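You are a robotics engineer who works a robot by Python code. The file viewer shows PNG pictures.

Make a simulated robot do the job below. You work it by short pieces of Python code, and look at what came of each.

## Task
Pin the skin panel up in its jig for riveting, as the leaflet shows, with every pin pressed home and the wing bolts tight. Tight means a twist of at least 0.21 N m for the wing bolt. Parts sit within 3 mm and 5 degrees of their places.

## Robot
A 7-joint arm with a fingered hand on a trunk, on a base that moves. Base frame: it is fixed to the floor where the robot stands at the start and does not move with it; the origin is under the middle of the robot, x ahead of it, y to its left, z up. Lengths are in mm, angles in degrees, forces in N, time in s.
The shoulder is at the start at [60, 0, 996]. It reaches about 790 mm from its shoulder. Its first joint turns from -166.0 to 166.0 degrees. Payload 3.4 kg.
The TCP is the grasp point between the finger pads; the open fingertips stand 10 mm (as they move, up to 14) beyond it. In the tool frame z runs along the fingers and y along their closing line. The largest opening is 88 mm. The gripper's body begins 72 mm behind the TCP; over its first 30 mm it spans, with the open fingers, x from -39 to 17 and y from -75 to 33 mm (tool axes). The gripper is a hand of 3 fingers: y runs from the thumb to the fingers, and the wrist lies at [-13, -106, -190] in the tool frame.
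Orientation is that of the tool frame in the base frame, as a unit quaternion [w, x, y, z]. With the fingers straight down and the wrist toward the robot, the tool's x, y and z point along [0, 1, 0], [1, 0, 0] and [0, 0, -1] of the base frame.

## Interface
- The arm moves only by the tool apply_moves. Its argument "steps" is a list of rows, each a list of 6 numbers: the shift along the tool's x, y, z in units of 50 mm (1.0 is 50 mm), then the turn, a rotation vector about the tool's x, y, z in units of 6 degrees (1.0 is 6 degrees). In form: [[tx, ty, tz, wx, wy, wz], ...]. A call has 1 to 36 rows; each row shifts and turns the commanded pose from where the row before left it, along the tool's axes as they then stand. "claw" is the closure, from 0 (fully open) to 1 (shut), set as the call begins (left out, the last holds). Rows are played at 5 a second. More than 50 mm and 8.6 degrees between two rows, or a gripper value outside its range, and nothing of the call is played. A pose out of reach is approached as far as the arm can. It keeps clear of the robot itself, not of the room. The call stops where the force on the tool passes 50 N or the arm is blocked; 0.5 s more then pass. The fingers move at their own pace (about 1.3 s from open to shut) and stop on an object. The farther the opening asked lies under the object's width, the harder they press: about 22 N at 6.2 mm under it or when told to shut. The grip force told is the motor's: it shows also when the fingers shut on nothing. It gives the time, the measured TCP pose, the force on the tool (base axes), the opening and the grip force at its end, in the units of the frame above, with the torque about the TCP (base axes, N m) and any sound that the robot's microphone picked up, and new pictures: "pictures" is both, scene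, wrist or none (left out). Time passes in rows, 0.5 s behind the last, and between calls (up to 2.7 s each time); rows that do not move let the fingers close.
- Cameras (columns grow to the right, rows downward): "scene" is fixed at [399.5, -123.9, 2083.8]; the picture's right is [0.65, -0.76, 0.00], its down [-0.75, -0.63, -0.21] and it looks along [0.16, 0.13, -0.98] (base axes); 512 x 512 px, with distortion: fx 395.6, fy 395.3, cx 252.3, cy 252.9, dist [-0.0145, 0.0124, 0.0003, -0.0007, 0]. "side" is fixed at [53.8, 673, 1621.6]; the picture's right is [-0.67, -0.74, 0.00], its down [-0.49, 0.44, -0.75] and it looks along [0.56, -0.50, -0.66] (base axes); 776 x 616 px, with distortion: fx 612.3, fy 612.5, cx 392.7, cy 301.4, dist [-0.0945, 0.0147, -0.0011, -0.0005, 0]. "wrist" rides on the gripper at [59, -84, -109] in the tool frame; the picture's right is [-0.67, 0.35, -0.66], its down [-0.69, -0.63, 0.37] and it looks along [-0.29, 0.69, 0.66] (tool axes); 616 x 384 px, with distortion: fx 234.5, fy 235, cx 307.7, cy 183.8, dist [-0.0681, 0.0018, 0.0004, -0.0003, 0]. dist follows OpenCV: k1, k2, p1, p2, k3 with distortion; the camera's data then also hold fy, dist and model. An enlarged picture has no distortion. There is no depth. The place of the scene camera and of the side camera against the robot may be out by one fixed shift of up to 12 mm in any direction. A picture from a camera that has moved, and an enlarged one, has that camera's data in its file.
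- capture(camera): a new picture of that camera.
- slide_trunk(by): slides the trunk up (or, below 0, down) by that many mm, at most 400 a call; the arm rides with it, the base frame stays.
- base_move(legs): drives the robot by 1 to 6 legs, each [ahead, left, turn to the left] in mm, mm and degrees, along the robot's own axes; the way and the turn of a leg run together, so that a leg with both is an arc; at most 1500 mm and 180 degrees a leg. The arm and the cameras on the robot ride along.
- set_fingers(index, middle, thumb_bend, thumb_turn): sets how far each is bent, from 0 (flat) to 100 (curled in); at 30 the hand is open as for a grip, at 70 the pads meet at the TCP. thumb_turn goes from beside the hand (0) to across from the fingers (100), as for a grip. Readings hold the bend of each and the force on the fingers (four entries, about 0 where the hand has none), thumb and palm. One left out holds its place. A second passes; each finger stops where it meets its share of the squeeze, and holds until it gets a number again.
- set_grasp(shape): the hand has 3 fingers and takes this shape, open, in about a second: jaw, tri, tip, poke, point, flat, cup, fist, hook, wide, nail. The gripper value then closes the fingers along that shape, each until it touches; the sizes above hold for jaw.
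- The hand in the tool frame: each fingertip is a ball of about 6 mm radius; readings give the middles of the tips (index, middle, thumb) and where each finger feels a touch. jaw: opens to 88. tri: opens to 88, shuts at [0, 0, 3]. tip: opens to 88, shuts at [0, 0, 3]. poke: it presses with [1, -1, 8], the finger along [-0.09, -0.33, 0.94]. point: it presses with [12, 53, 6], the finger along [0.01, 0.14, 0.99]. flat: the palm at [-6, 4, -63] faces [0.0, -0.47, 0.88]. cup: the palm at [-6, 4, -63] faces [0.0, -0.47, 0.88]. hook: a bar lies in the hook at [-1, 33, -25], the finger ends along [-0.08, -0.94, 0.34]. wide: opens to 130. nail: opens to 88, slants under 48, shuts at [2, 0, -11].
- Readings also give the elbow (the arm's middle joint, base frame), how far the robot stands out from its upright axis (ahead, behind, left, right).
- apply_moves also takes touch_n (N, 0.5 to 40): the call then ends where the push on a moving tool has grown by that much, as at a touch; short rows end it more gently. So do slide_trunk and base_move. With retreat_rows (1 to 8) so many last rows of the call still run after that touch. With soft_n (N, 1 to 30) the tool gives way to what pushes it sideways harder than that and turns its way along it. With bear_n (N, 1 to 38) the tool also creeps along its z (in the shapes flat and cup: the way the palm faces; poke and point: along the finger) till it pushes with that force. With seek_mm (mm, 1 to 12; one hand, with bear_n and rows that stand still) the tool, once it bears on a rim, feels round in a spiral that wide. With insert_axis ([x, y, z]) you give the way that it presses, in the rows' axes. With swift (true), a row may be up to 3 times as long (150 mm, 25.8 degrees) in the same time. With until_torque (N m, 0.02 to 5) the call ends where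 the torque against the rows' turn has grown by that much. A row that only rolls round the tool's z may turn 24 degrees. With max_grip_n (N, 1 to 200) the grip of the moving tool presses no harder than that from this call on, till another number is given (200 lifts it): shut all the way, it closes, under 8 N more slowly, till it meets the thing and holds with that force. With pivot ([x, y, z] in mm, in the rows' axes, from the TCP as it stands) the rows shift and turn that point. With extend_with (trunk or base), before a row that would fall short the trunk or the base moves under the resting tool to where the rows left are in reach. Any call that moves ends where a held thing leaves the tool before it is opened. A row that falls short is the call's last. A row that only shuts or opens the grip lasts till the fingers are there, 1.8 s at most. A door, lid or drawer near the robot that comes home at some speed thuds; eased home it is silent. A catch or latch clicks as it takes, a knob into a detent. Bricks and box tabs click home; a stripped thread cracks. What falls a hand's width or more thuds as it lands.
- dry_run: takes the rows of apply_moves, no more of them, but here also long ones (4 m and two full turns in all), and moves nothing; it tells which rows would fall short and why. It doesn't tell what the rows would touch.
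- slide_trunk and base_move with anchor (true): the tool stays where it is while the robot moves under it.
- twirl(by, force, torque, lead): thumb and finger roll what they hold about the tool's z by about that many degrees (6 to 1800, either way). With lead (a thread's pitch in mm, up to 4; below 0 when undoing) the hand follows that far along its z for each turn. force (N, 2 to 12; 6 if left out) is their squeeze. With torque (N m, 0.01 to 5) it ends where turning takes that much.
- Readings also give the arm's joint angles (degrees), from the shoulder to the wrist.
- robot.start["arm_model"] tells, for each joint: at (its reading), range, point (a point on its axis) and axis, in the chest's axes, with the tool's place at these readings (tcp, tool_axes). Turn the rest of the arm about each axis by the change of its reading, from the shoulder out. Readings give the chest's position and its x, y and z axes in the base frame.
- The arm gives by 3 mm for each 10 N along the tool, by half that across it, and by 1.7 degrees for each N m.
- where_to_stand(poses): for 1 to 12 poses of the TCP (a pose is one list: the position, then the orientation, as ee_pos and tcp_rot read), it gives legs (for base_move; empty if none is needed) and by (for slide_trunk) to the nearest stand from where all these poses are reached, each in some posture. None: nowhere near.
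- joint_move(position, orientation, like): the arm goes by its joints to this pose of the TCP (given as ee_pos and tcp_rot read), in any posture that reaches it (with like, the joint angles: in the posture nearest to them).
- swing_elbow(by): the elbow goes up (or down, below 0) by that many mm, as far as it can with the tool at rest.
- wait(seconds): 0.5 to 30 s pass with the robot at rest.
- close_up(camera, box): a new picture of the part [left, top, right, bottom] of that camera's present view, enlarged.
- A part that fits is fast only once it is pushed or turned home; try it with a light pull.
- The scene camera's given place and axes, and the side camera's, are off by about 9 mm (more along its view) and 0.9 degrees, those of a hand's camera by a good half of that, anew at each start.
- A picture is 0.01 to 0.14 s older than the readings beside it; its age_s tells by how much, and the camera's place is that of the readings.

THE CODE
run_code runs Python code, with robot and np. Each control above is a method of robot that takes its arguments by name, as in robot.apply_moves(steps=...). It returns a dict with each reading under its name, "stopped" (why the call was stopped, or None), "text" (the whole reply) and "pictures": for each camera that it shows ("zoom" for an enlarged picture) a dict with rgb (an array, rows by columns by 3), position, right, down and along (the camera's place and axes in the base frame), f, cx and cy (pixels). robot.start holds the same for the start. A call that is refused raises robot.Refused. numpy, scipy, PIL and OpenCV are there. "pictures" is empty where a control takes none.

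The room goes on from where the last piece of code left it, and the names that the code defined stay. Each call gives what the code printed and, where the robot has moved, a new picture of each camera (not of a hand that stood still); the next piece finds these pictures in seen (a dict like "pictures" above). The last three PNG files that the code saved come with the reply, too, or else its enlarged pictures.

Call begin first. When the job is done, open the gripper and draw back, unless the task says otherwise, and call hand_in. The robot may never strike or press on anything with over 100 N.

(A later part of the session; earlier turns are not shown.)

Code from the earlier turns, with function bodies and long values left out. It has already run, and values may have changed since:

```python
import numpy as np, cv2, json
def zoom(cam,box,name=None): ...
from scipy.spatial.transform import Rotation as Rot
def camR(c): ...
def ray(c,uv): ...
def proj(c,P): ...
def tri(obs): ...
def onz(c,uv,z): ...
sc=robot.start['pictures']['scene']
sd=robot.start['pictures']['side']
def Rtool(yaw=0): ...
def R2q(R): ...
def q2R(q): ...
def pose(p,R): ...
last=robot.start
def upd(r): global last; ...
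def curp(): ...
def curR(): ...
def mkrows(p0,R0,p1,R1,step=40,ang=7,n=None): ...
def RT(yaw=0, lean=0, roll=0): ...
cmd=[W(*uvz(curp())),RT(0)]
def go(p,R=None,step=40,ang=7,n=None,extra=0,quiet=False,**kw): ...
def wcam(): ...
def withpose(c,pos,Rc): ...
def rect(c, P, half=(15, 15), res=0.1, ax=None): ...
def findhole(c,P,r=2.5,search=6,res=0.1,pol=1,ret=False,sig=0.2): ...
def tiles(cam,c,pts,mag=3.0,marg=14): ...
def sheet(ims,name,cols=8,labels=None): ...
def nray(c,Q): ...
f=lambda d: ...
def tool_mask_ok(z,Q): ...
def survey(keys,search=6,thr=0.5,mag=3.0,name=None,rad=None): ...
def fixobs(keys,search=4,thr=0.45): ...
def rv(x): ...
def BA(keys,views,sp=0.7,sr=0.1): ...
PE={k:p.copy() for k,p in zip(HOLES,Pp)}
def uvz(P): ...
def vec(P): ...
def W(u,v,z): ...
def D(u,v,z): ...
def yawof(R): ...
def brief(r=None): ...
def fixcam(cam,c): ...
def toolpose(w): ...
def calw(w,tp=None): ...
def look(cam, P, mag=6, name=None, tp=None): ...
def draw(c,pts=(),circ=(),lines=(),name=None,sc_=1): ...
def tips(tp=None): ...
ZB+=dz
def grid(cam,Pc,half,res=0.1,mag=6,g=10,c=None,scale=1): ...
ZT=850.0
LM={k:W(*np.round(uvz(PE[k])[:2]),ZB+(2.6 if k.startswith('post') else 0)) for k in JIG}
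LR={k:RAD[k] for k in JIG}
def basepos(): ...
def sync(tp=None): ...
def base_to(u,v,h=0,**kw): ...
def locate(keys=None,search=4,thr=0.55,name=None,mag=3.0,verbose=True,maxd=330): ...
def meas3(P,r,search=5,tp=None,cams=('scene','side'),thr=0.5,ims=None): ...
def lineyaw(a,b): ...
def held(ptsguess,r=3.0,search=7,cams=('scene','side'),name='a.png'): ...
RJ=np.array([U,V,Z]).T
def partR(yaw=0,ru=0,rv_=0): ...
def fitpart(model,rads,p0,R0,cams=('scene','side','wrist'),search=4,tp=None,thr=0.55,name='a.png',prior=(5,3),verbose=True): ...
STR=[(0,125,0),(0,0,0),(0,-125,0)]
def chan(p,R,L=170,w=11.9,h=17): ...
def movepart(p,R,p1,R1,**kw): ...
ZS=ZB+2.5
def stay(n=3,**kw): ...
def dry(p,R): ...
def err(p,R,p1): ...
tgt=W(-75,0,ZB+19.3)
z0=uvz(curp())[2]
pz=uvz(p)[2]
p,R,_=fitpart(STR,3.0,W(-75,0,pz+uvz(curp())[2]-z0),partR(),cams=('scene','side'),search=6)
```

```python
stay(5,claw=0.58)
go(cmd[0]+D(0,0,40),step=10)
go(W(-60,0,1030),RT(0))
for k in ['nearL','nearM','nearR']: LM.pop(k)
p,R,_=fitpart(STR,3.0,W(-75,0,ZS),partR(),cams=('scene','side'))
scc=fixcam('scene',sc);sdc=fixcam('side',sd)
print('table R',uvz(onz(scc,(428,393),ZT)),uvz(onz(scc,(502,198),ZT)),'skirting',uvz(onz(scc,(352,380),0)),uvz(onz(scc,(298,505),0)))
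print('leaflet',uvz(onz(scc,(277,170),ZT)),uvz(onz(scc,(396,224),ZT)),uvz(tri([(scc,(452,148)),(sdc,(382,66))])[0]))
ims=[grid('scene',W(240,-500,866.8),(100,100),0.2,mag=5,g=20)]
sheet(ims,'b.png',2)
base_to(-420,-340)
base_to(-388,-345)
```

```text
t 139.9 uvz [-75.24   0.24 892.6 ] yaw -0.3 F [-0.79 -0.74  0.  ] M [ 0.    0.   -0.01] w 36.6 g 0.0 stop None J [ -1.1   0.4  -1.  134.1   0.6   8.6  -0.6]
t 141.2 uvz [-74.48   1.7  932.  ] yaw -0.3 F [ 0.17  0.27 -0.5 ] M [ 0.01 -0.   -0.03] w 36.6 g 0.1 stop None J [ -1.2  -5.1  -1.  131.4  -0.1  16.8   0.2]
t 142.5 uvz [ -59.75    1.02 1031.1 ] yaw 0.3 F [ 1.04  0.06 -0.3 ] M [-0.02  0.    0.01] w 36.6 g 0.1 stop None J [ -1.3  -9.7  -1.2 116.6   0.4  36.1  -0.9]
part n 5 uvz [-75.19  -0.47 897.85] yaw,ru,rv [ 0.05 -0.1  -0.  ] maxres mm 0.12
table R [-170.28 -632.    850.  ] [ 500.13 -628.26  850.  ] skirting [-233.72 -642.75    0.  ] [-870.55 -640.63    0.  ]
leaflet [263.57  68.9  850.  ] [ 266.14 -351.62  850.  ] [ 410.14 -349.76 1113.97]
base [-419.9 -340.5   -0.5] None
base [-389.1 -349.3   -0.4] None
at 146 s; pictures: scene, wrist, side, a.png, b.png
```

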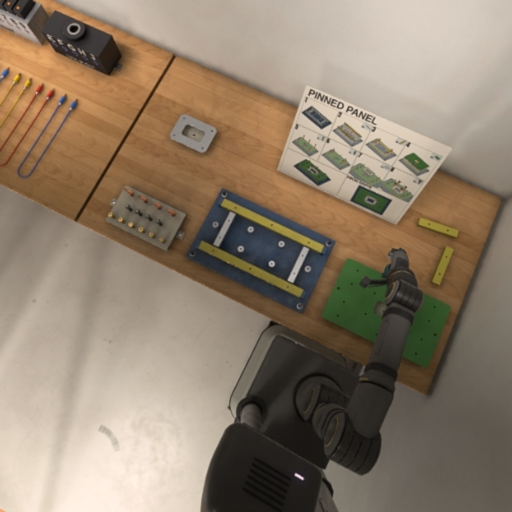

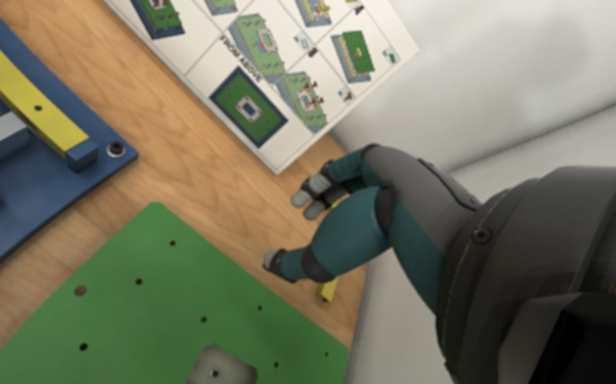

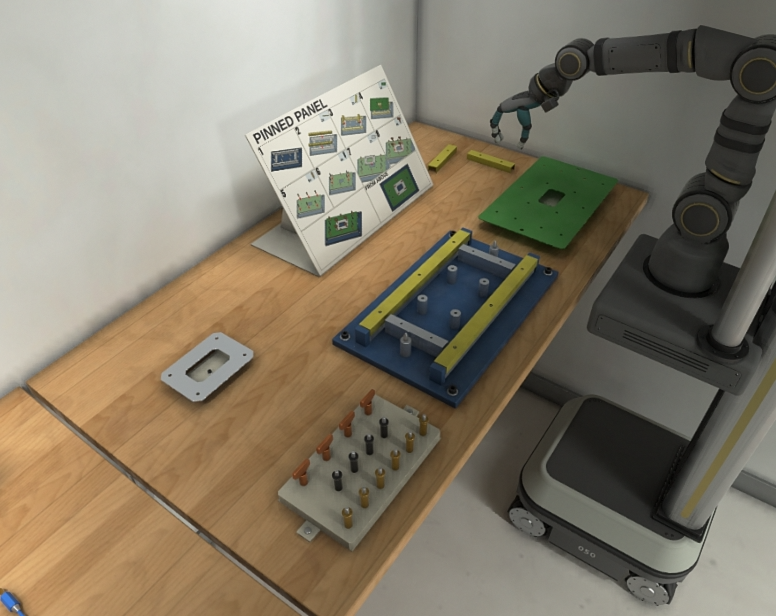

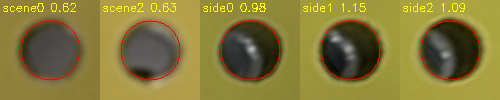

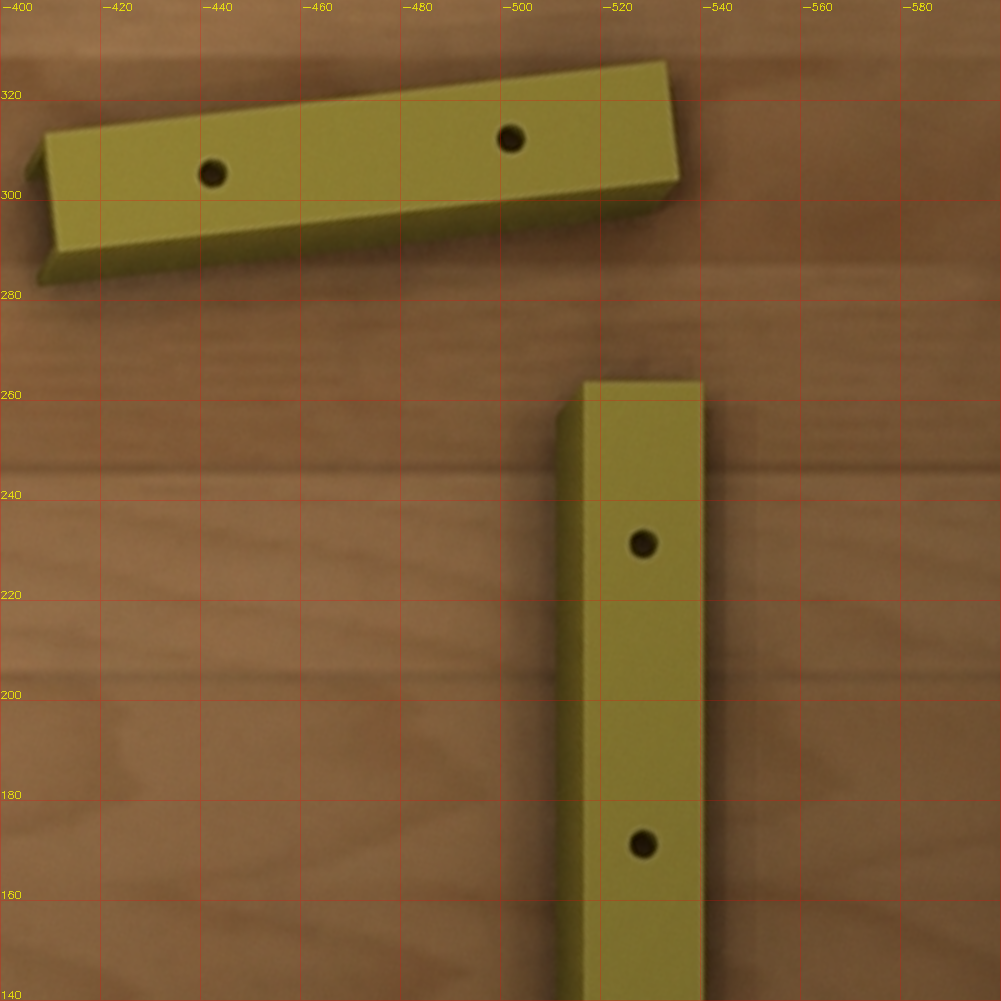

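```python
RIB=[(0,30,0),(0,-30,0)]
for k in ['rib1a','rib1b','rib2a','rib2b']: LM[k]=PE[k];LR[k]=3.0
def pickrib(a,b,yaw,off=27):
    c=(PE[a]+PE[b])/2;ax=(PE[a]-PE[b]);ax[2]=0;ax/=np.linalg.norm(ax)
    g=uvz(c-ax*off);R=RT(yaw);print(g,R[:,0]@ax)
    return g,R
ya=lineyaw(PE['rib1a'],PE['rib1b']);g,Rg=pickrib('rib1a','rib1b',ya)
print(dry(W(g[0],g[1],862.5),Rg))
go(W(g[0]-60,g[1],960),Rg,claw=0.55)
go(W(g[0],g[1],895),Rg,step=20,extra=3)
tp=locate(name='a.png');sync(tp)
go(W(g[0],g[1],880),Rg,step=5,extra=2)
go(W(g[0],g[1],862.5),Rg,step=4,touch_n=4)
stay(7,claw=0.86);print(last['fingertips'],last['finger forces'])
go(cmd[0]+D(0,0,30),step=6,extra=2)
look('side',curp(),6,'b.png');
```

```text
[ 311.83 -499.07  867.07] 1.0
every row is in reach
fingertips at the last pose, as now bent (base frame): [[1049.0, -370.0, 858.0], [1053.0, -385.0, 858.0], [1003.0, -392.0, 858.0]]
t 148.2 uvz [ 251.56 -499.18  958.7 ] yaw 6.3 F [-0.07 -0.29  0.1 ] M [0.03 0.03 0.01] w 38.7 g 0.0 stop None J [ 16.5  41.3  -5.9  62.6  28.1  45.5 -40.9]
t 149.9 uvz [ 312.12 -499.84  893.9 ] yaw 6.3 F [ 0.16  0.68 -0.1 ] M [ 0.02 -0.    0.  ] w 38.7 g 0.0 stop None J [ 15.8  66.   -6.9  31.7  26.7  50.4 -34.7]
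locate n 2 uvz [ 311.85 -500.4   893.58] yaw 6.26 corr [-0.5  -0.68 -0.36] [-0.22 -0.02  0.27] maxres 0.2
t 151.1 uvz [ 312.33 -497.63  878.8 ] yaw 6.9 F [ 0.73 -0.38 -0.1 ] M [0.   0.01 0.01] w 38.7 g 0.0 stop None J [ 15.8  66.1  -6.2  34.   27.   48.2 -36.3]
t 152.6 uvz [ 312.58 -496.97  862.9 ] yaw 6.9 F [-0.19  0.05 -0.4 ] M [ 0.01  0.01 -0.03] w 38.7 g 0.1 stop None J [ 15.9  66.8  -5.5  35.8  27.3  45.8 -37.4]
t 154.8 uvz [ 312.78 -497.02  862.7 ] yaw 6.9 F [0.02 0.1  0.6 ] M [ 0.01  0.01 -0.02] w 18.5 g 22.1 stop None J [ 15.9  66.9  -5.5  35.8  27.3  45.8 -37.4]
[[4.0, 15.7, 2.5], [-8.5, 15.0, 3.2], [0.7, -14.4, 2.1]] [12.1, 7.0, 0.1, 0.0, 19.2, 0.0]
t 156.5 uvz [ 313.29 -497.03  893.  ] yaw 6.9 F [-0.53 -0.08 -0.3 ] M [-0.02 -0.03 -0.02] w 18.7 g 21.7 stop None J [ 15.8  65.7  -6.3  32.2  26.4  50.1 -35.2]
at 157 s; pictures: scene, wrist, side, a.png, b.png
```

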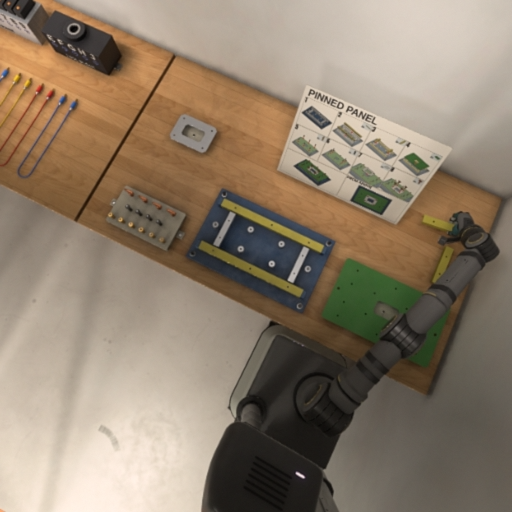

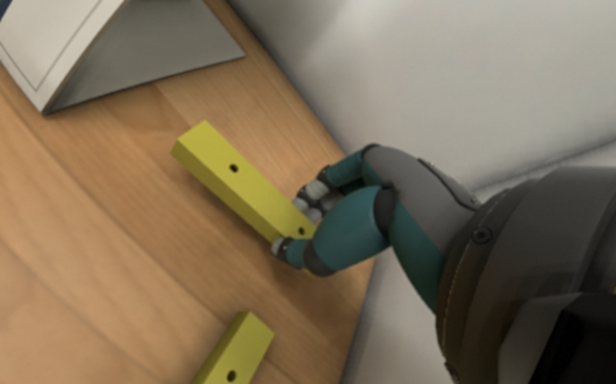

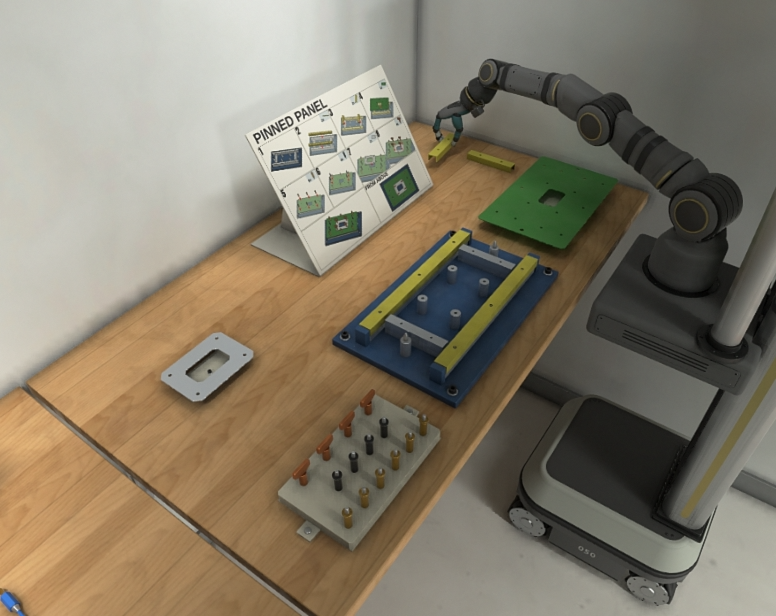

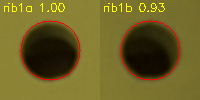

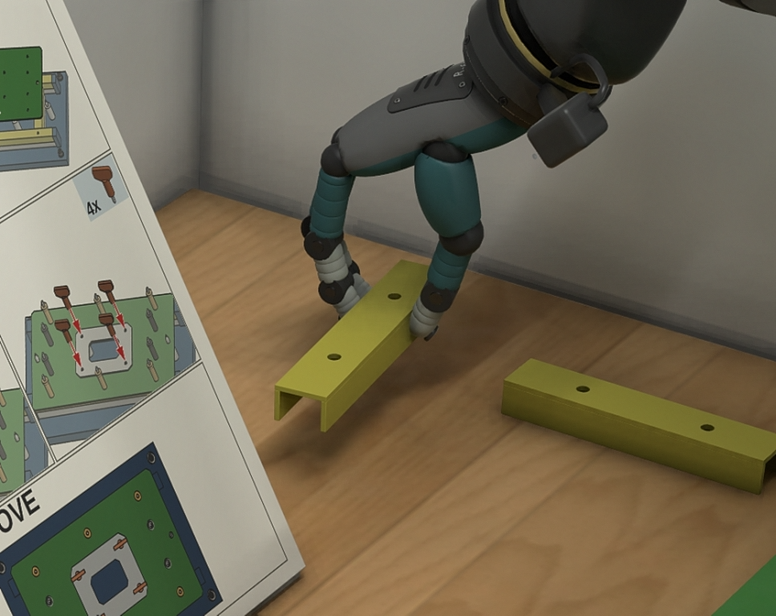

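```python
for k in ['rib1a','rib1b']: LM.pop(k)
for k,uv in dict(sfL=(74.83-0.07,124.6),sfM=(74.83,-0.42),sfR=(74.9,-125.4),snL=(-75.3,124.5),snM=(-75.19,-0.47),snR=(-75.08,-125.5)).items(): LM[k]=W(uv[0],uv[1],ZS);LR[k]=3.0
go(W(120,-450,980),RT(6.6),step=25)
go(W(60,-150,990),RT(55),step=25,ang=5)
print(dry(W(25,125,940),RT(90)))
go(W(25,125,950),RT(90),step=25,ang=5)
go(W(25,125,922),RT(90),step=8,extra=3)
tp=locate()
p,R,_=fitpart(RIB,3.0,W(0,125,926),partR(90),search=7,tp=tp)
z=look('side',W(0,125,915),6);draw(z,lines=chan(p,R,62.6),name='b.png')
z=look('wrist',W(-30,125,915),2.5,tp=tp);draw(z,lines=chan(p,R,62.6),name='c.png',sc_=1.5);
```

```text
t 159.0 uvz [ 120.13 -449.11  980.7 ] yaw 6.9 F [-0.48 -0.3  -0.5 ] M [-0.02 -0.01  0.  ] w 18.7 g 22.4 stop None J [ 18.2   8.1  -1.8 106.7  29.3  35.  -46.8]
t 162.9 uvz [  59.39 -148.68  990.3 ] yaw 55.1 F [-0.31 -0.03 -0.5 ] M [-0.01  0.02 -0.03] w 18.4 g 21.1 stop None J [ -0.9   4.3  17.1 109.4  32.4  40.8 -58. ]
every row is in reach
fingertips at the last pose, as now bent (base frame): [[594.0, 171.0, 938.0], [607.0, 174.0, 938.0], [604.0, 143.0, 939.0]]
t 166.0 uvz [ 23.36 125.72 950.5 ] yaw 90.3 F [-0.99 -0.28 -0.5 ] M [-0.01  0.   -0.01] w 18.4 g 20.2 stop None J [-32.6  45.9  24.   59.4  10.9  50.6 -50.1]
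t 167.4 uvz [ 22.61 125.18 922.9 ] yaw 90.2 F [ 0.03 -0.73 -0.6 ] M [-0.03 -0.02  0.  ] w 18.4 g 20.5 stop None J [-31.9  47.4  24.5  62.5  11.2  46.5 -51.9]
locate n 3 uvz [ 22.99 125.86 922.71] yaw 90.40 corr [ 0.21  0.14 -0.08] [ 0.09 -0.14  1.37] maxres 0.5
part n 4 uvz [ -3.15 125.72 926.93] yaw,ru,rv [90.56 -0.02 -1.46] maxres mm 0.03
at 167 s; pictures: scene, wrist, side, a.png, b.png, c.png
```

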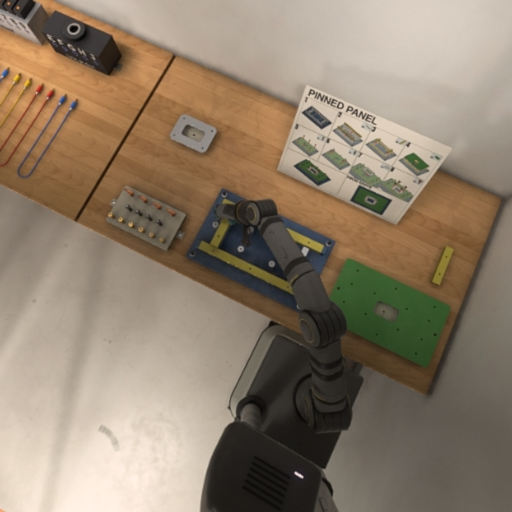

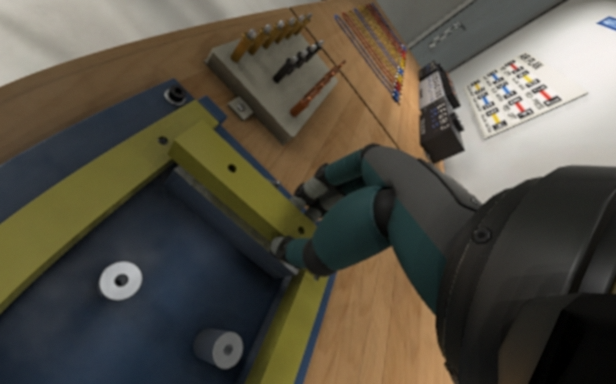

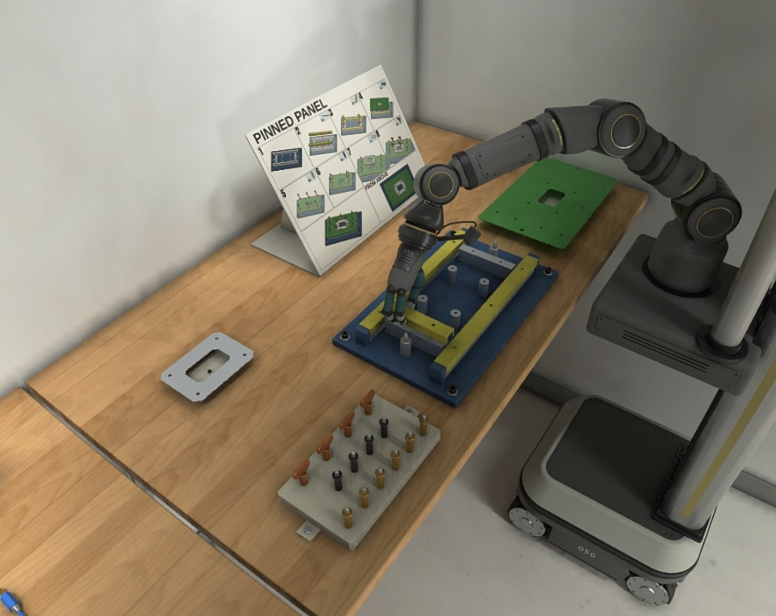

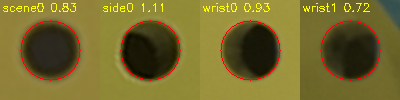

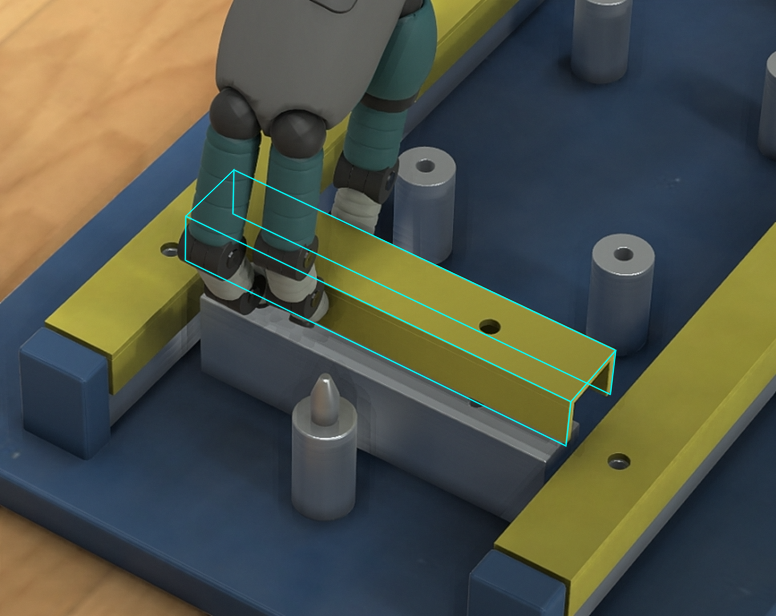

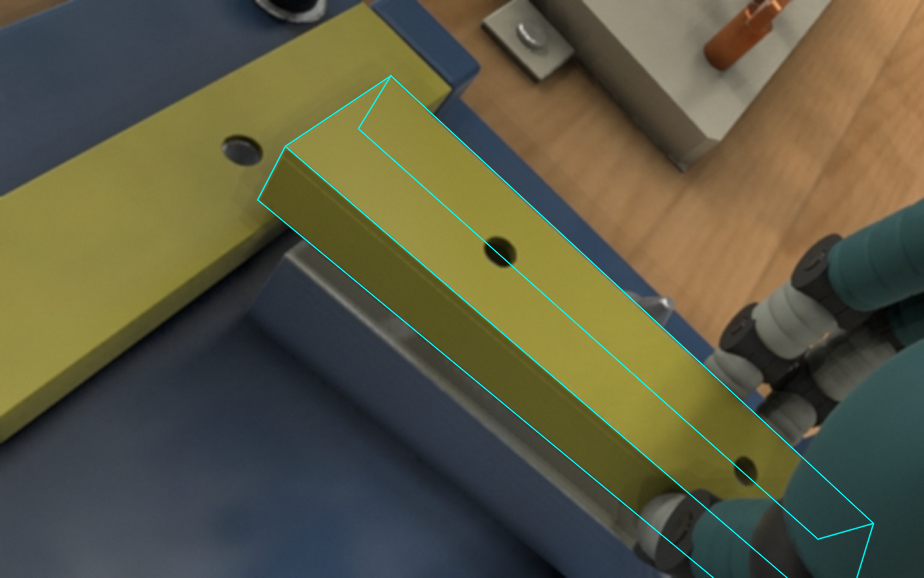

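```python
def servo_place(model,r,p,R,tgt,Rt,L,tol_long,tol_lat,axis,iters=6,cams=('scene','side','wrist')):
    for i in range(iters):
        movepart(p,R,tgt,Rt,step=3,extra=2,quiet=True)
        p,R,_=fitpart(model,r,tgt,Rt,search=4,cams=cams)
        e=vec(p-tgt);dy=Rot.from_matrix(R@Rt.T).as_rotvec()[2]
        if abs(e[1-axis])+abs(dy)*L<tol_lat and abs(e[axis])<tol_long: break
    return p,R
p,R=servo_place(RIB,3.0,p,R,W(-0.2,125,ZS+17+2),partR(90),62,0.35,0.55,0)
z0=uvz(curp())[2];pz=uvz(p)[2]
r=go(cmd[0]-D(0,0,pz-ZS+1.5),step=1.2,touch_n=3)
p,R,_=fitpart(RIB,3.0,W(0,125,pz+uvz(curp())[2]-z0),partR(90),search=5)
look('side',W(0,125,900),7,'b.png');
```

```text
locate n 3 uvz [ 26.06 125.09 911.71] yaw 89.92 corr [-0.21  0.79 -0.32] [0.24 0.12 0.36] maxres 0.4
part n 4 uvz [ -0.38 125.75 916.06] yaw,ru,rv [88.31 -0.05 -1.4 ] maxres mm 0.06
locate n 2 uvz [ 25.34 125.46 911.65] yaw 91.39 corr [ 0.16  0.53 -0.41] [ 0.04 -0.19 -0.31] maxres 0.1
part n 4 uvz [ -1.02 125.42 916.85] yaw,ru,rv [89.64  0.    0.16] maxres mm 0.07
locate n 2 uvz [ 26.08 124.93 911.8 ] yaw 91.85 corr [-0.57 -0.33  0.53] [-0.04  0.25 -0.17] maxres 0.1
part n 4 uvz [ -0.26 124.66 917.04] yaw,ru,rv [90.11 -0.    0.25] maxres mm 0.04
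t 175.4 uvz [ 26.25 124.94 892.7 ] yaw 92.0 F [-1.57 -0.14 -0.3 ] M [ 0.02  0.01 -0.05] w 18.1 g 21.1 stop stopped in row 18: the force on the tool changed by as much as was asked; the commanded pose now lies on the row's line, as far along as the tool got J [-30.9  52.9  25.7  59.3  12.   47.7 -54.9]
locate n 3 uvz [ 26.35 125.75 892.69] yaw 91.95 corr [ 0.26 -0.01 -0.08] [-0.15  0.48 -0.45] maxres 10.1
part n 3 uvz [  0.68 125.29 897.62] yaw,ru,rv [90.15 -0.    0.2 ] maxres mm 0.05
at 175 s; pictures: scene, wrist, side, a.png, b.png
```

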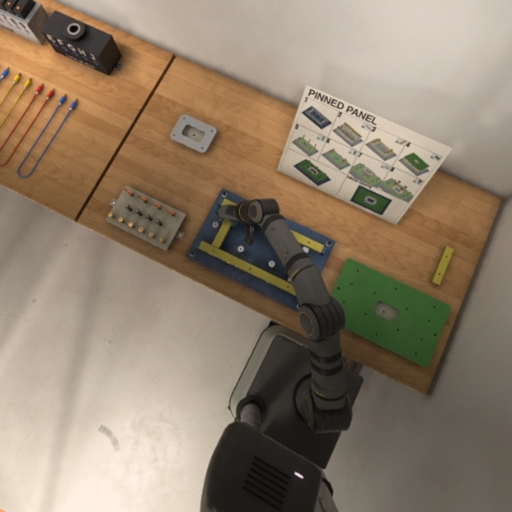

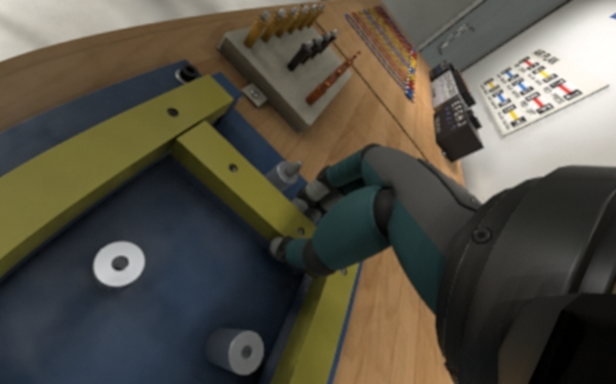

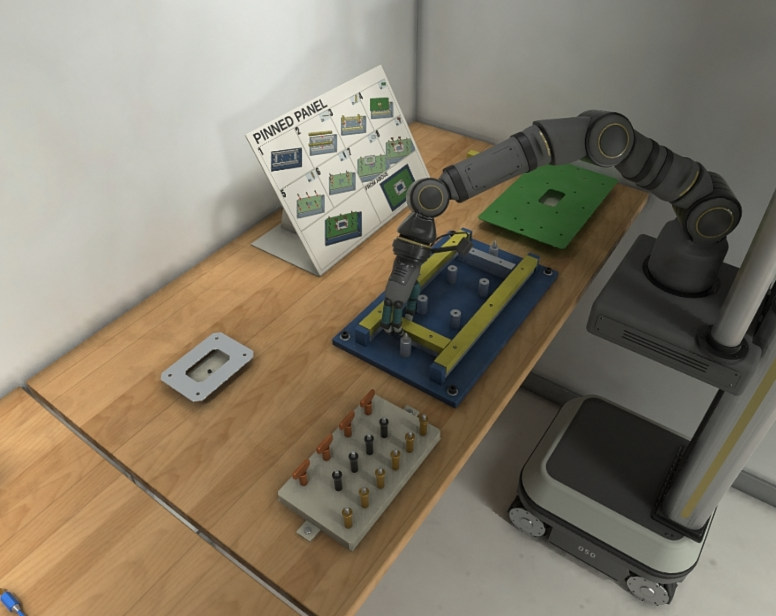

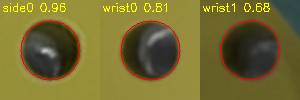

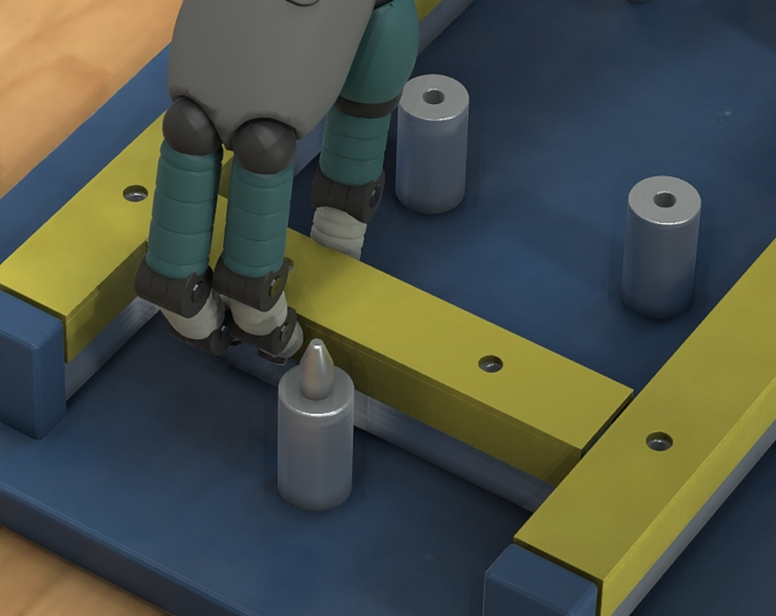

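```python
go(cmd[0]+D(-0.8,-0.2,0),n=1,extra=3)
p,R,_=fitpart(RIB,3.0,W(0,125,ZS),partR(90),search=3)
stay(5,claw=0.62)
go(cmd[0]+D(0,0,40),step=8)
go(W(0,-200,1020),RT(20),ang=5)
def chk():
    for n,(mod,p0,R0) in dict(far=(STR,W(75,0,ZS),partR()),near=(STR,W(-75,0,ZS),partR()),left=(RIB,W(0,125,ZS),partR(90)),right=(RIB,W(0,-125,ZS),partR(90))).items():
        print(n,end=' ');fitpart(mod,3.0,p0,R0,search=2,cams=('scene','side'),name=None,prior=(2,0.5))
chk()
```

```text
t 176.3 uvz [ 25.94 124.5  892.8 ] yaw 92.0 F [-0.02 -0.1  -0.7 ] M [ 0.01 -0.02  0.  ] w 18.1 g 21.1 stop None J [-30.8  52.6  25.8  59.8  12.1  47.5 -55. ]
locate n 3 uvz [ 25.94 125.43 892.62] yaw 91.95 corr [ 0.2   0.09 -0.2 ] [-0.2   0.69 -0.22] maxres 8.5
part n 3 uvz [  0.5  124.94 897.52] yaw,ru,rv [90.36 -0.    0.26] maxres mm 0.05
t 178.3 uvz [ 25.75 124.54 893.  ] yaw 92.0 F [-0.09 -0.39 -0.3 ] M [-0.01  0.02  0.  ] w 32.9 g 0.1 stop None J [-30.8  52.6  25.8  59.7  12.1  47.5 -55. ]
t 179.9 uvz [ 24.57 123.9  933.6 ] yaw 92.0 F [-0.15  0.24 -0.1 ] M [ 0.02 -0.01  0.04] w 32.9 g 0.0 stop None J [-31.3  49.9  25.5  56.7  11.7  52.5 -52.3]
t 183.6 uvz [  -0.95 -201.38 1019.3 ] yaw 19.8 F [ 0.54 -0.33  1.2 ] M [-0.02  0.01 -0.01] w 32.9 g 0.1 stop None J [ -5.3 -20.9  15.  127.9   8.2  35.1  -4.4]
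far part n 6 uvz [ 75.2   -0.45 897.71] yaw,ru,rv [-0.09 -0.1   0.  ] maxres mm 0.12
near part n 6 uvz [-75.2   -0.41 897.88] yaw,ru,rv [ 0.05 -0.1   0.  ] maxres mm 0.10
left part n 4 uvz [  0.57 124.84 897.65] yaw,ru,rv [90.16  0.   -0.03] maxres mm 0.10
right part n 0 uvz [   0.   -125.    897.79] yaw,ru,rv [90.  0.  0.] maxres mm -1.00
at 184 s; pictures: scene, wrist, side, a.png
```

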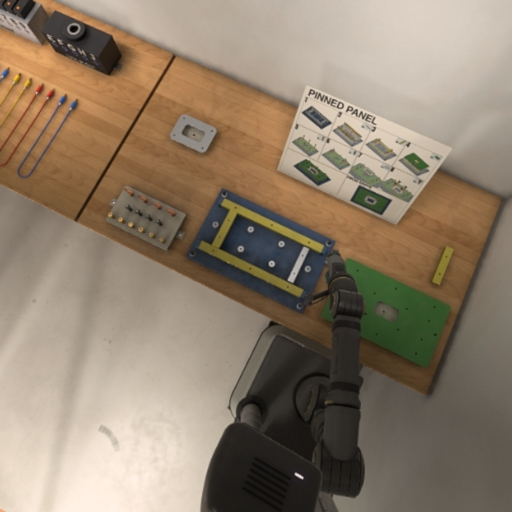

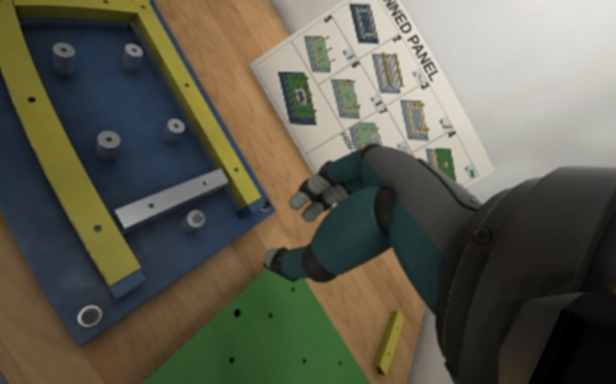

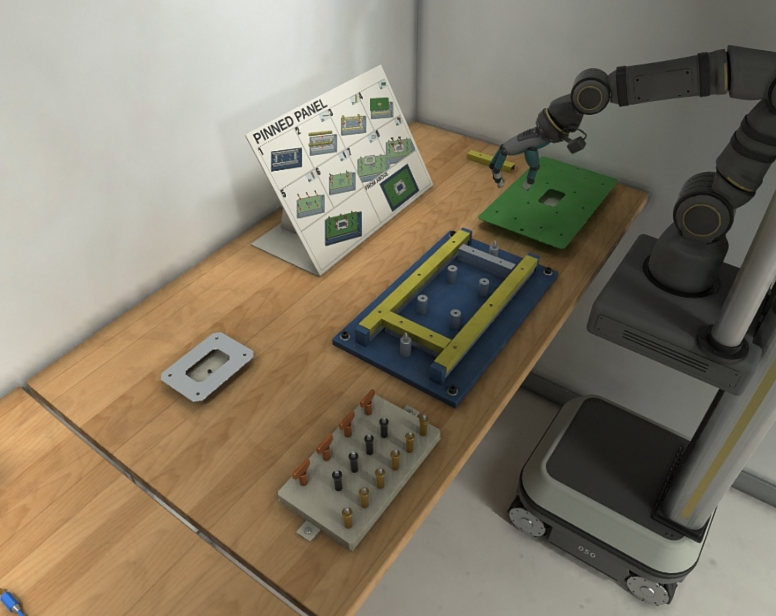

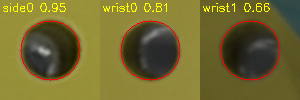

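```python
for k in ['ribLf','ribLn']: LM.pop(k)
LM['rLf']=W(30.57,124.92,ZS);LM['rLn']=W(-29.43,124.76,ZS);LR['rLf']=LR['rLn']=3.0
for k,uv in dict(sfL=(75.4,124.55),sfM=(75.2,-0.45),sfR=(75.0,-125.45)).items(): LM[k]=W(uv[0],uv[1],ZS)
ya=lineyaw(PE['rib2a'],PE['rib2b']);print(ya);g,Rg=pickrib('rib2a','rib2b',ya)
print(dry(W(g[0],g[1],862.5),Rg))
go(W(100,-400,1000),RT(-40),claw=0.55,ang=6)
go(W(g[0],g[1],950),Rg,ang=6)
go(W(g[0],g[1],890),Rg,step=15,extra=3)
tp=locate(name='a.png');sync(tp)
go(W(g[0],g[1],880),Rg,step=5,extra=2)
go(W(g[0],g[1],862.5),Rg,step=4,touch_n=4)
stay(7,claw=0.86);print(last['fingertips'],last['finger forces'])
go(cmd[0]+D(0,0,30),step=6,extra=2)
look('side',curp(),6,'b.png');
```

```text
-90.0337589138558
[ 174.11 -528.52  867.26] 0.9999999999999999
every row is in reach
fingertips at the last pose, as now bent (base frame): [[908.0, -466.0, 861.0], [895.0, -470.0, 861.0], [893.0, -422.0, 861.0]]
t 186.8 uvz [  99.07 -401.44 1001.1 ] yaw -40.3 F [-0.22 -0.05  0.2 ] M [0.02 0.03 0.  ] w 38.3 g 0.0 stop None J [ 27.    0.5  28.4 111.7 -35.1  43.9  61.7]
t 189.2 uvz [ 173.48 -529.44  950.2 ] yaw -90.4 F [-0.9   0.11  0.1 ] M [-0.05 -0.01  0.01] w 38.3 g 0.2 stop None J [ 19.   38.6  16.4  69.9 -49.1  74.5  98.3]
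t 190.6 uvz [ 173.07 -529.85  890.6 ] yaw -90.4 F [ 0.01 -0.41  0.4 ] M [-0.01  0.    0.01] w 38.3 g 0.0 stop None J [ 19.3  42.9  16.5  74.5 -52.6  68.6 104.9]
locate n 2 uvz [ 171.63 -529.63  890.63] yaw -90.32 corr [-0.46 -0.74  0.48] [-0.1   0.17  0.25] maxres 0.2
t 191.9 uvz [ 175.5  -528.27  880.6 ] yaw -89.8 F [-0.54  0.74 -0.3 ] M [-0.01  0.02  0.01] w 38.3 g 0.0 stop None J [ 18.8  44.2  16.1  74.2 -53.1  67.6 105.4]
t 193.4 uvz [ 175.86 -528.04  862.3 ] yaw -89.8 F [-0.02 -0.51 -0.3 ] M [-0.01 -0.03  0.  ] w 38.3 g 0.0 stop None J [ 18.4  45.8  15.3  74.6 -53.7  66.  107. ]
t 195.5 uvz [ 175.83 -527.73  861.9 ] yaw -89.8 F [ 0.13 -0.34 -0.1 ] M [ 0.03 -0.02  0.  ] w 19.2 g 22.2 stop None J [ 18.4  45.9  15.3  74.6 -53.7  65.9 107. ]
[[5.2, 15.1, 2.2], [-10.2, 16.2, 3.4], [0.1, -14.9, 2.3]] [12.7, 7.6, 0.0, 0.0, 20.3, 0.0]
t 197.1 uvz [ 175.77 -528.02  891.8 ] yaw -89.8 F [-0.25  0.26 -0.2 ] M [0.01 0.01 0.  ] w 19.2 g 21.7 stop None J [ 18.6  43.1  15.8  73.5 -52.   68.6 103.9]
at 197 s; pictures: scene, wrist, side, a.png, b.png
```

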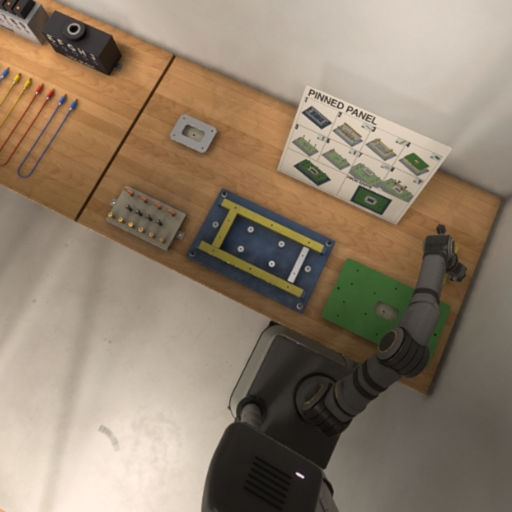

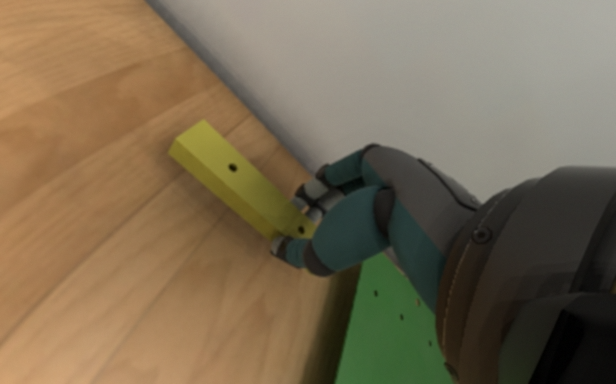

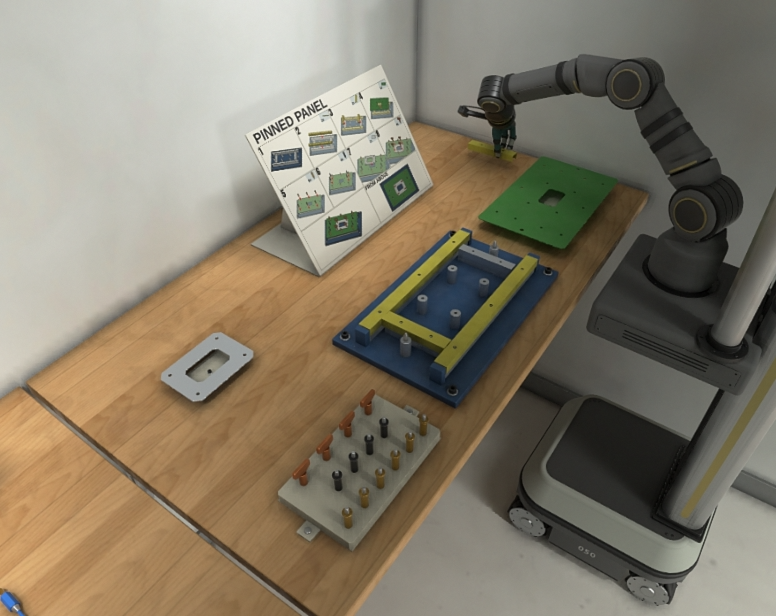

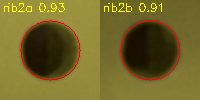

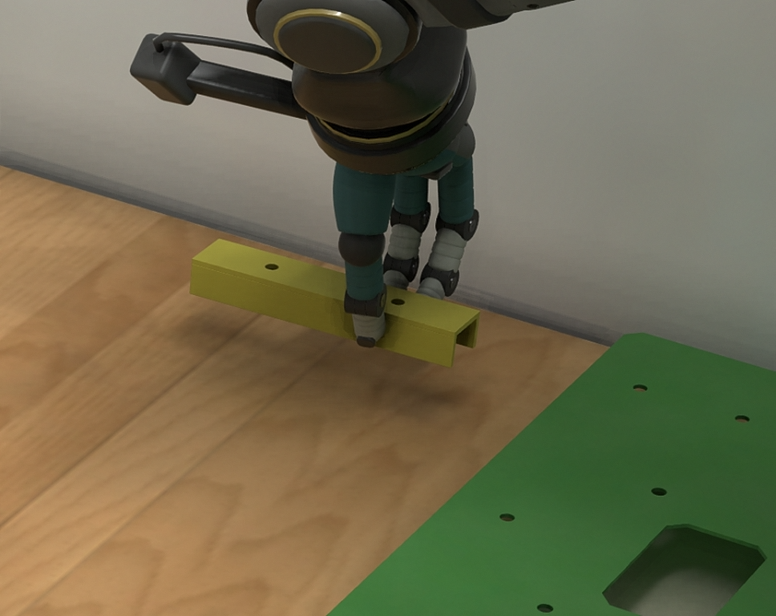

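```python
for k in ['rib2a','rib2b']: LM.pop(k)
go(W(60,-520,980),RT(-90),step=25)
base_to(-440,-340)
base_to(-460,0)
brief()
print(dry(W(-26,-125,895),RT(-90)))
go(W(-26,-125,950),RT(-90),step=20)
go(W(-26,-125,922),RT(-90),step=8,extra=3)
tp=locate()
p,R,_=fitpart(RIB,3.0,W(0,-125,926),partR(-90),search=7,tp=tp)
z=look('side',W(0,-125,915),6);draw(z,lines=chan(p,R,62.6),name='b.png')
z=look('wrist',W(30,-125,915),2.5,tp=tp);draw(z,lines=chan(p,R,62.6),name='c.png',sc_=1.5);
```

```text
t 198.9 uvz [  60.77 -519.92  979.9 ] yaw -89.8 F [ 0.22  0.05 -0.4 ] M [-0.01 -0.01  0.02] w 19.0 g 22.3 stop None J [ 24.5  11.3  16.4 103.1 -44.   66.4  99.3]
base [-438.1 -331.6   -0.5] None
base [-463.8   -4.6   -0.2] None
t 202.3 uvz [ -12.33 -175.91  980.  ] yaw -89.7 F [ 0.35 -0.7  -1.3 ] M [ 0.06  0.02 -0.03] w 19.0 g 22.7 stop None J [ 24.5  11.3  16.4 103.  -44.   66.4  99.3]
every row is in reach
fingertips at the last pose, as now bent (base frame): [[622.0, -111.0, 892.0], [607.0, -115.0, 892.0], [610.0, -82.0, 893.0]]
t 203.8 uvz [ -23.9  -125.42  949.4 ] yaw -90.0 F [ 0.69  0.76 -0.7 ] M [-0.01  0.02  0.  ] w 19.0 g 22.3 stop None J [ 19.6  10.4  18.7 110.2 -44.4  66.6 109.5]
t 205.3 uvz [ -24.99 -123.94  921.1 ] yaw -90.0 F [ 0.29 -0.07 -0.2 ] M [ 0.   -0.03  0.01] w 19.0 g 22.1 stop None J [ 18.8  13.2  18.1 112.5 -46.9  63.4 113.7]
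locate n 2 uvz [ -25.83 -124.38  921.59] yaw -90.08 corr [-0.65 -0.85  0.14] [-0.03  0.02  0.37] maxres 0.2
part n 5 uvz [   0.62 -124.48  925.37] yaw,ru,rv [-89.38   0.06   2.  ] maxres mm 0.05
at 205 s; pictures: scene, wrist, side, a.png, b.png, c.png
```

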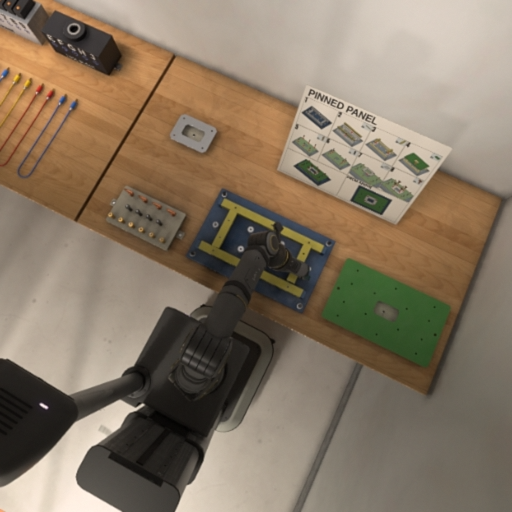

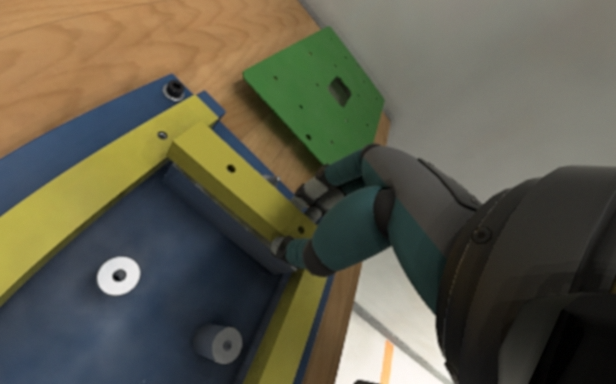

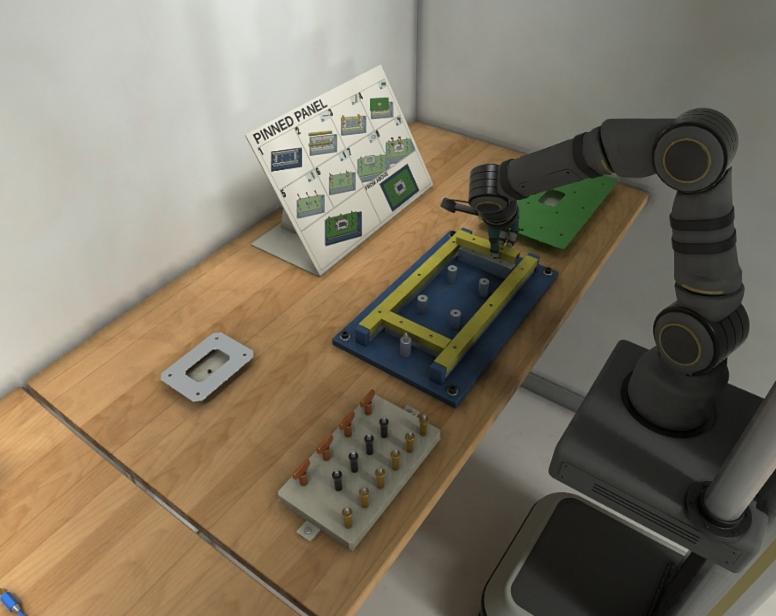

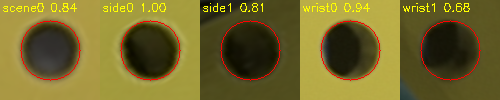

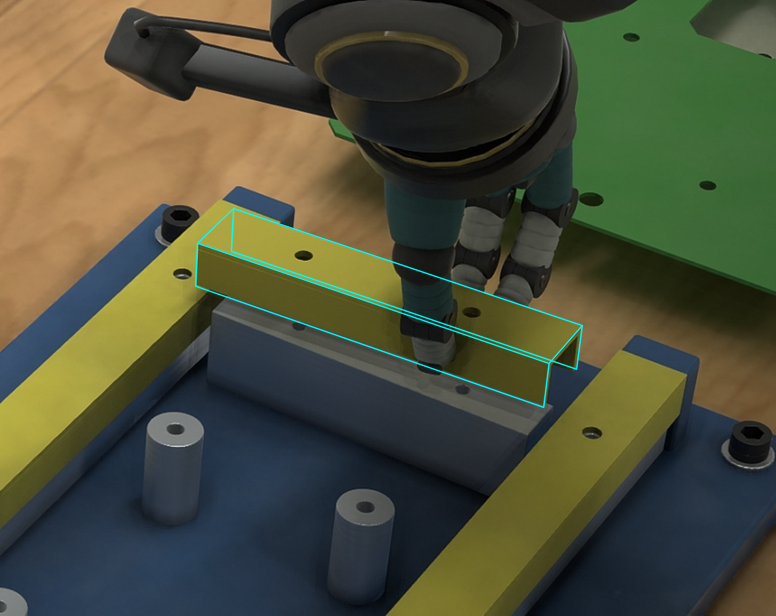

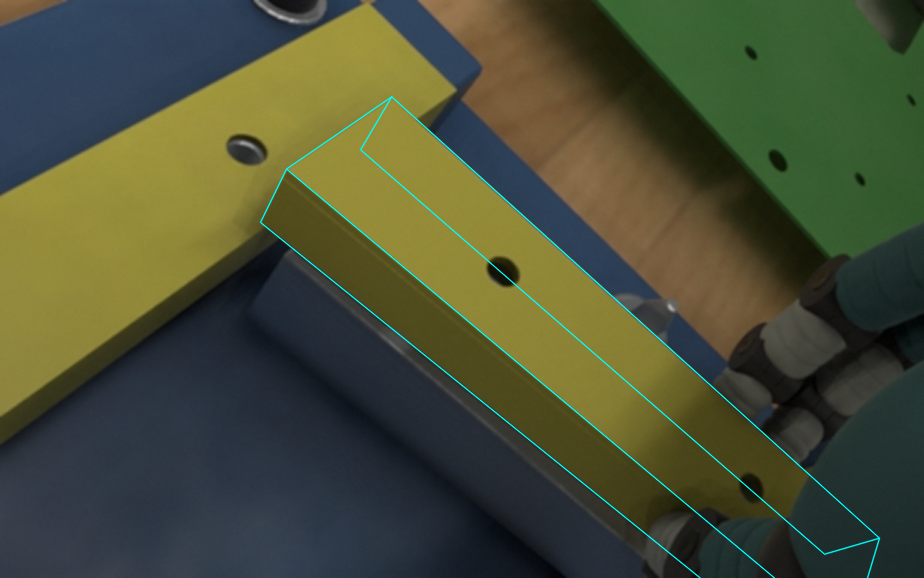

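```python
p,R=servo_place(RIB,3.0,p,R,W(-0.1,-125,ZS+17+2.5),partR(-90),62,0.35,0.55,0)
z0=uvz(curp())[2];pz=uvz(p)[2]
r=go(cmd[0]-D(0,0,pz-ZS+1.5),step=1.2,touch_n=3)
p,R,_=fitpart(RIB,3.0,W(0,-125,pz+uvz(curp())[2]-z0),partR(-90),search=5)
look('side',W(0,-125,900),7,'b.png');
```

```text
locate n 2 uvz [ -26.54 -125.14  913.22] yaw -90.49 corr [ 0.22 -0.46  0.02] [ 0.01 -0.    0.39] maxres 0.2
part n 5 uvz [  -0.27 -125.45  917.89] yaw,ru,rv [-89.86   0.     0.  ] maxres mm 0.08
locate n 2 uvz [ -26.93 -124.52  912.24] yaw -90.48 corr [-0.44 -0.08  0.37] [ 0.03 -0.11  1.37] maxres 0.3
part n 5 uvz [  -0.68 -124.77  917.  ] yaw,ru,rv [-89.89   0.     0.  ] maxres mm 0.09
locate n 2 uvz [ -25.98 -124.5   912.66] yaw -90.93 corr [-0.74  0.35  0.14] [0.04 0.   1.87] maxres 0.4
part n 5 uvz [   0.35 -124.36  917.23] yaw,ru,rv [-90.11  -0.     0.33] maxres mm 0.04
locate n 2 uvz [ -26.55 -125.35  912.52] yaw -90.98 corr [-1.06  0.2  -0.39] [-0.03  0.2   0.27] maxres 0.1
part n 5 uvz [   0.06 -125.72  916.87] yaw,ru,rv [-91.11   0.01   0.6 ] maxres mm 0.11
locate n 2 uvz [ -26.56 -125.29  913.13] yaw -89.83 corr [ 0.25 -0.83  0.39] [ 0.   -0.17 -0.29] maxres 0.1
part n 5 uvz [  -0.02 -125.07  917.9 ] yaw,ru,rv [-90.01   0.    -0.06] maxres mm 0.08
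t 214.5 uvz [ -27.04 -124.79  893.2 ] yaw -89.9 F [ 0.6  -1.37  1.3 ] M [-0.02  0.07 -0.04] w 18.4 g 22.1 stop stopped in row 19: the force on the tool changed by as much as was asked; the commanded pose now lies on the row's line, as far along as the tool got J [ 17.7  14.6  16.9 117.2 -51.5  57.5 121.4]
locate n 3 uvz [ -27.24 -125.09  893.2 ] yaw -89.87 corr [-0.01 -0.07  0.55] [ 0.24 -0.83  1.02] maxres 8.2
part n 5 uvz [  -0.76 -124.86  898.03] yaw,ru,rv [-89.94  -0.     0.04] maxres mm 0.23
at 215 s; pictures: scene, wrist, side, a.png, b.png
```

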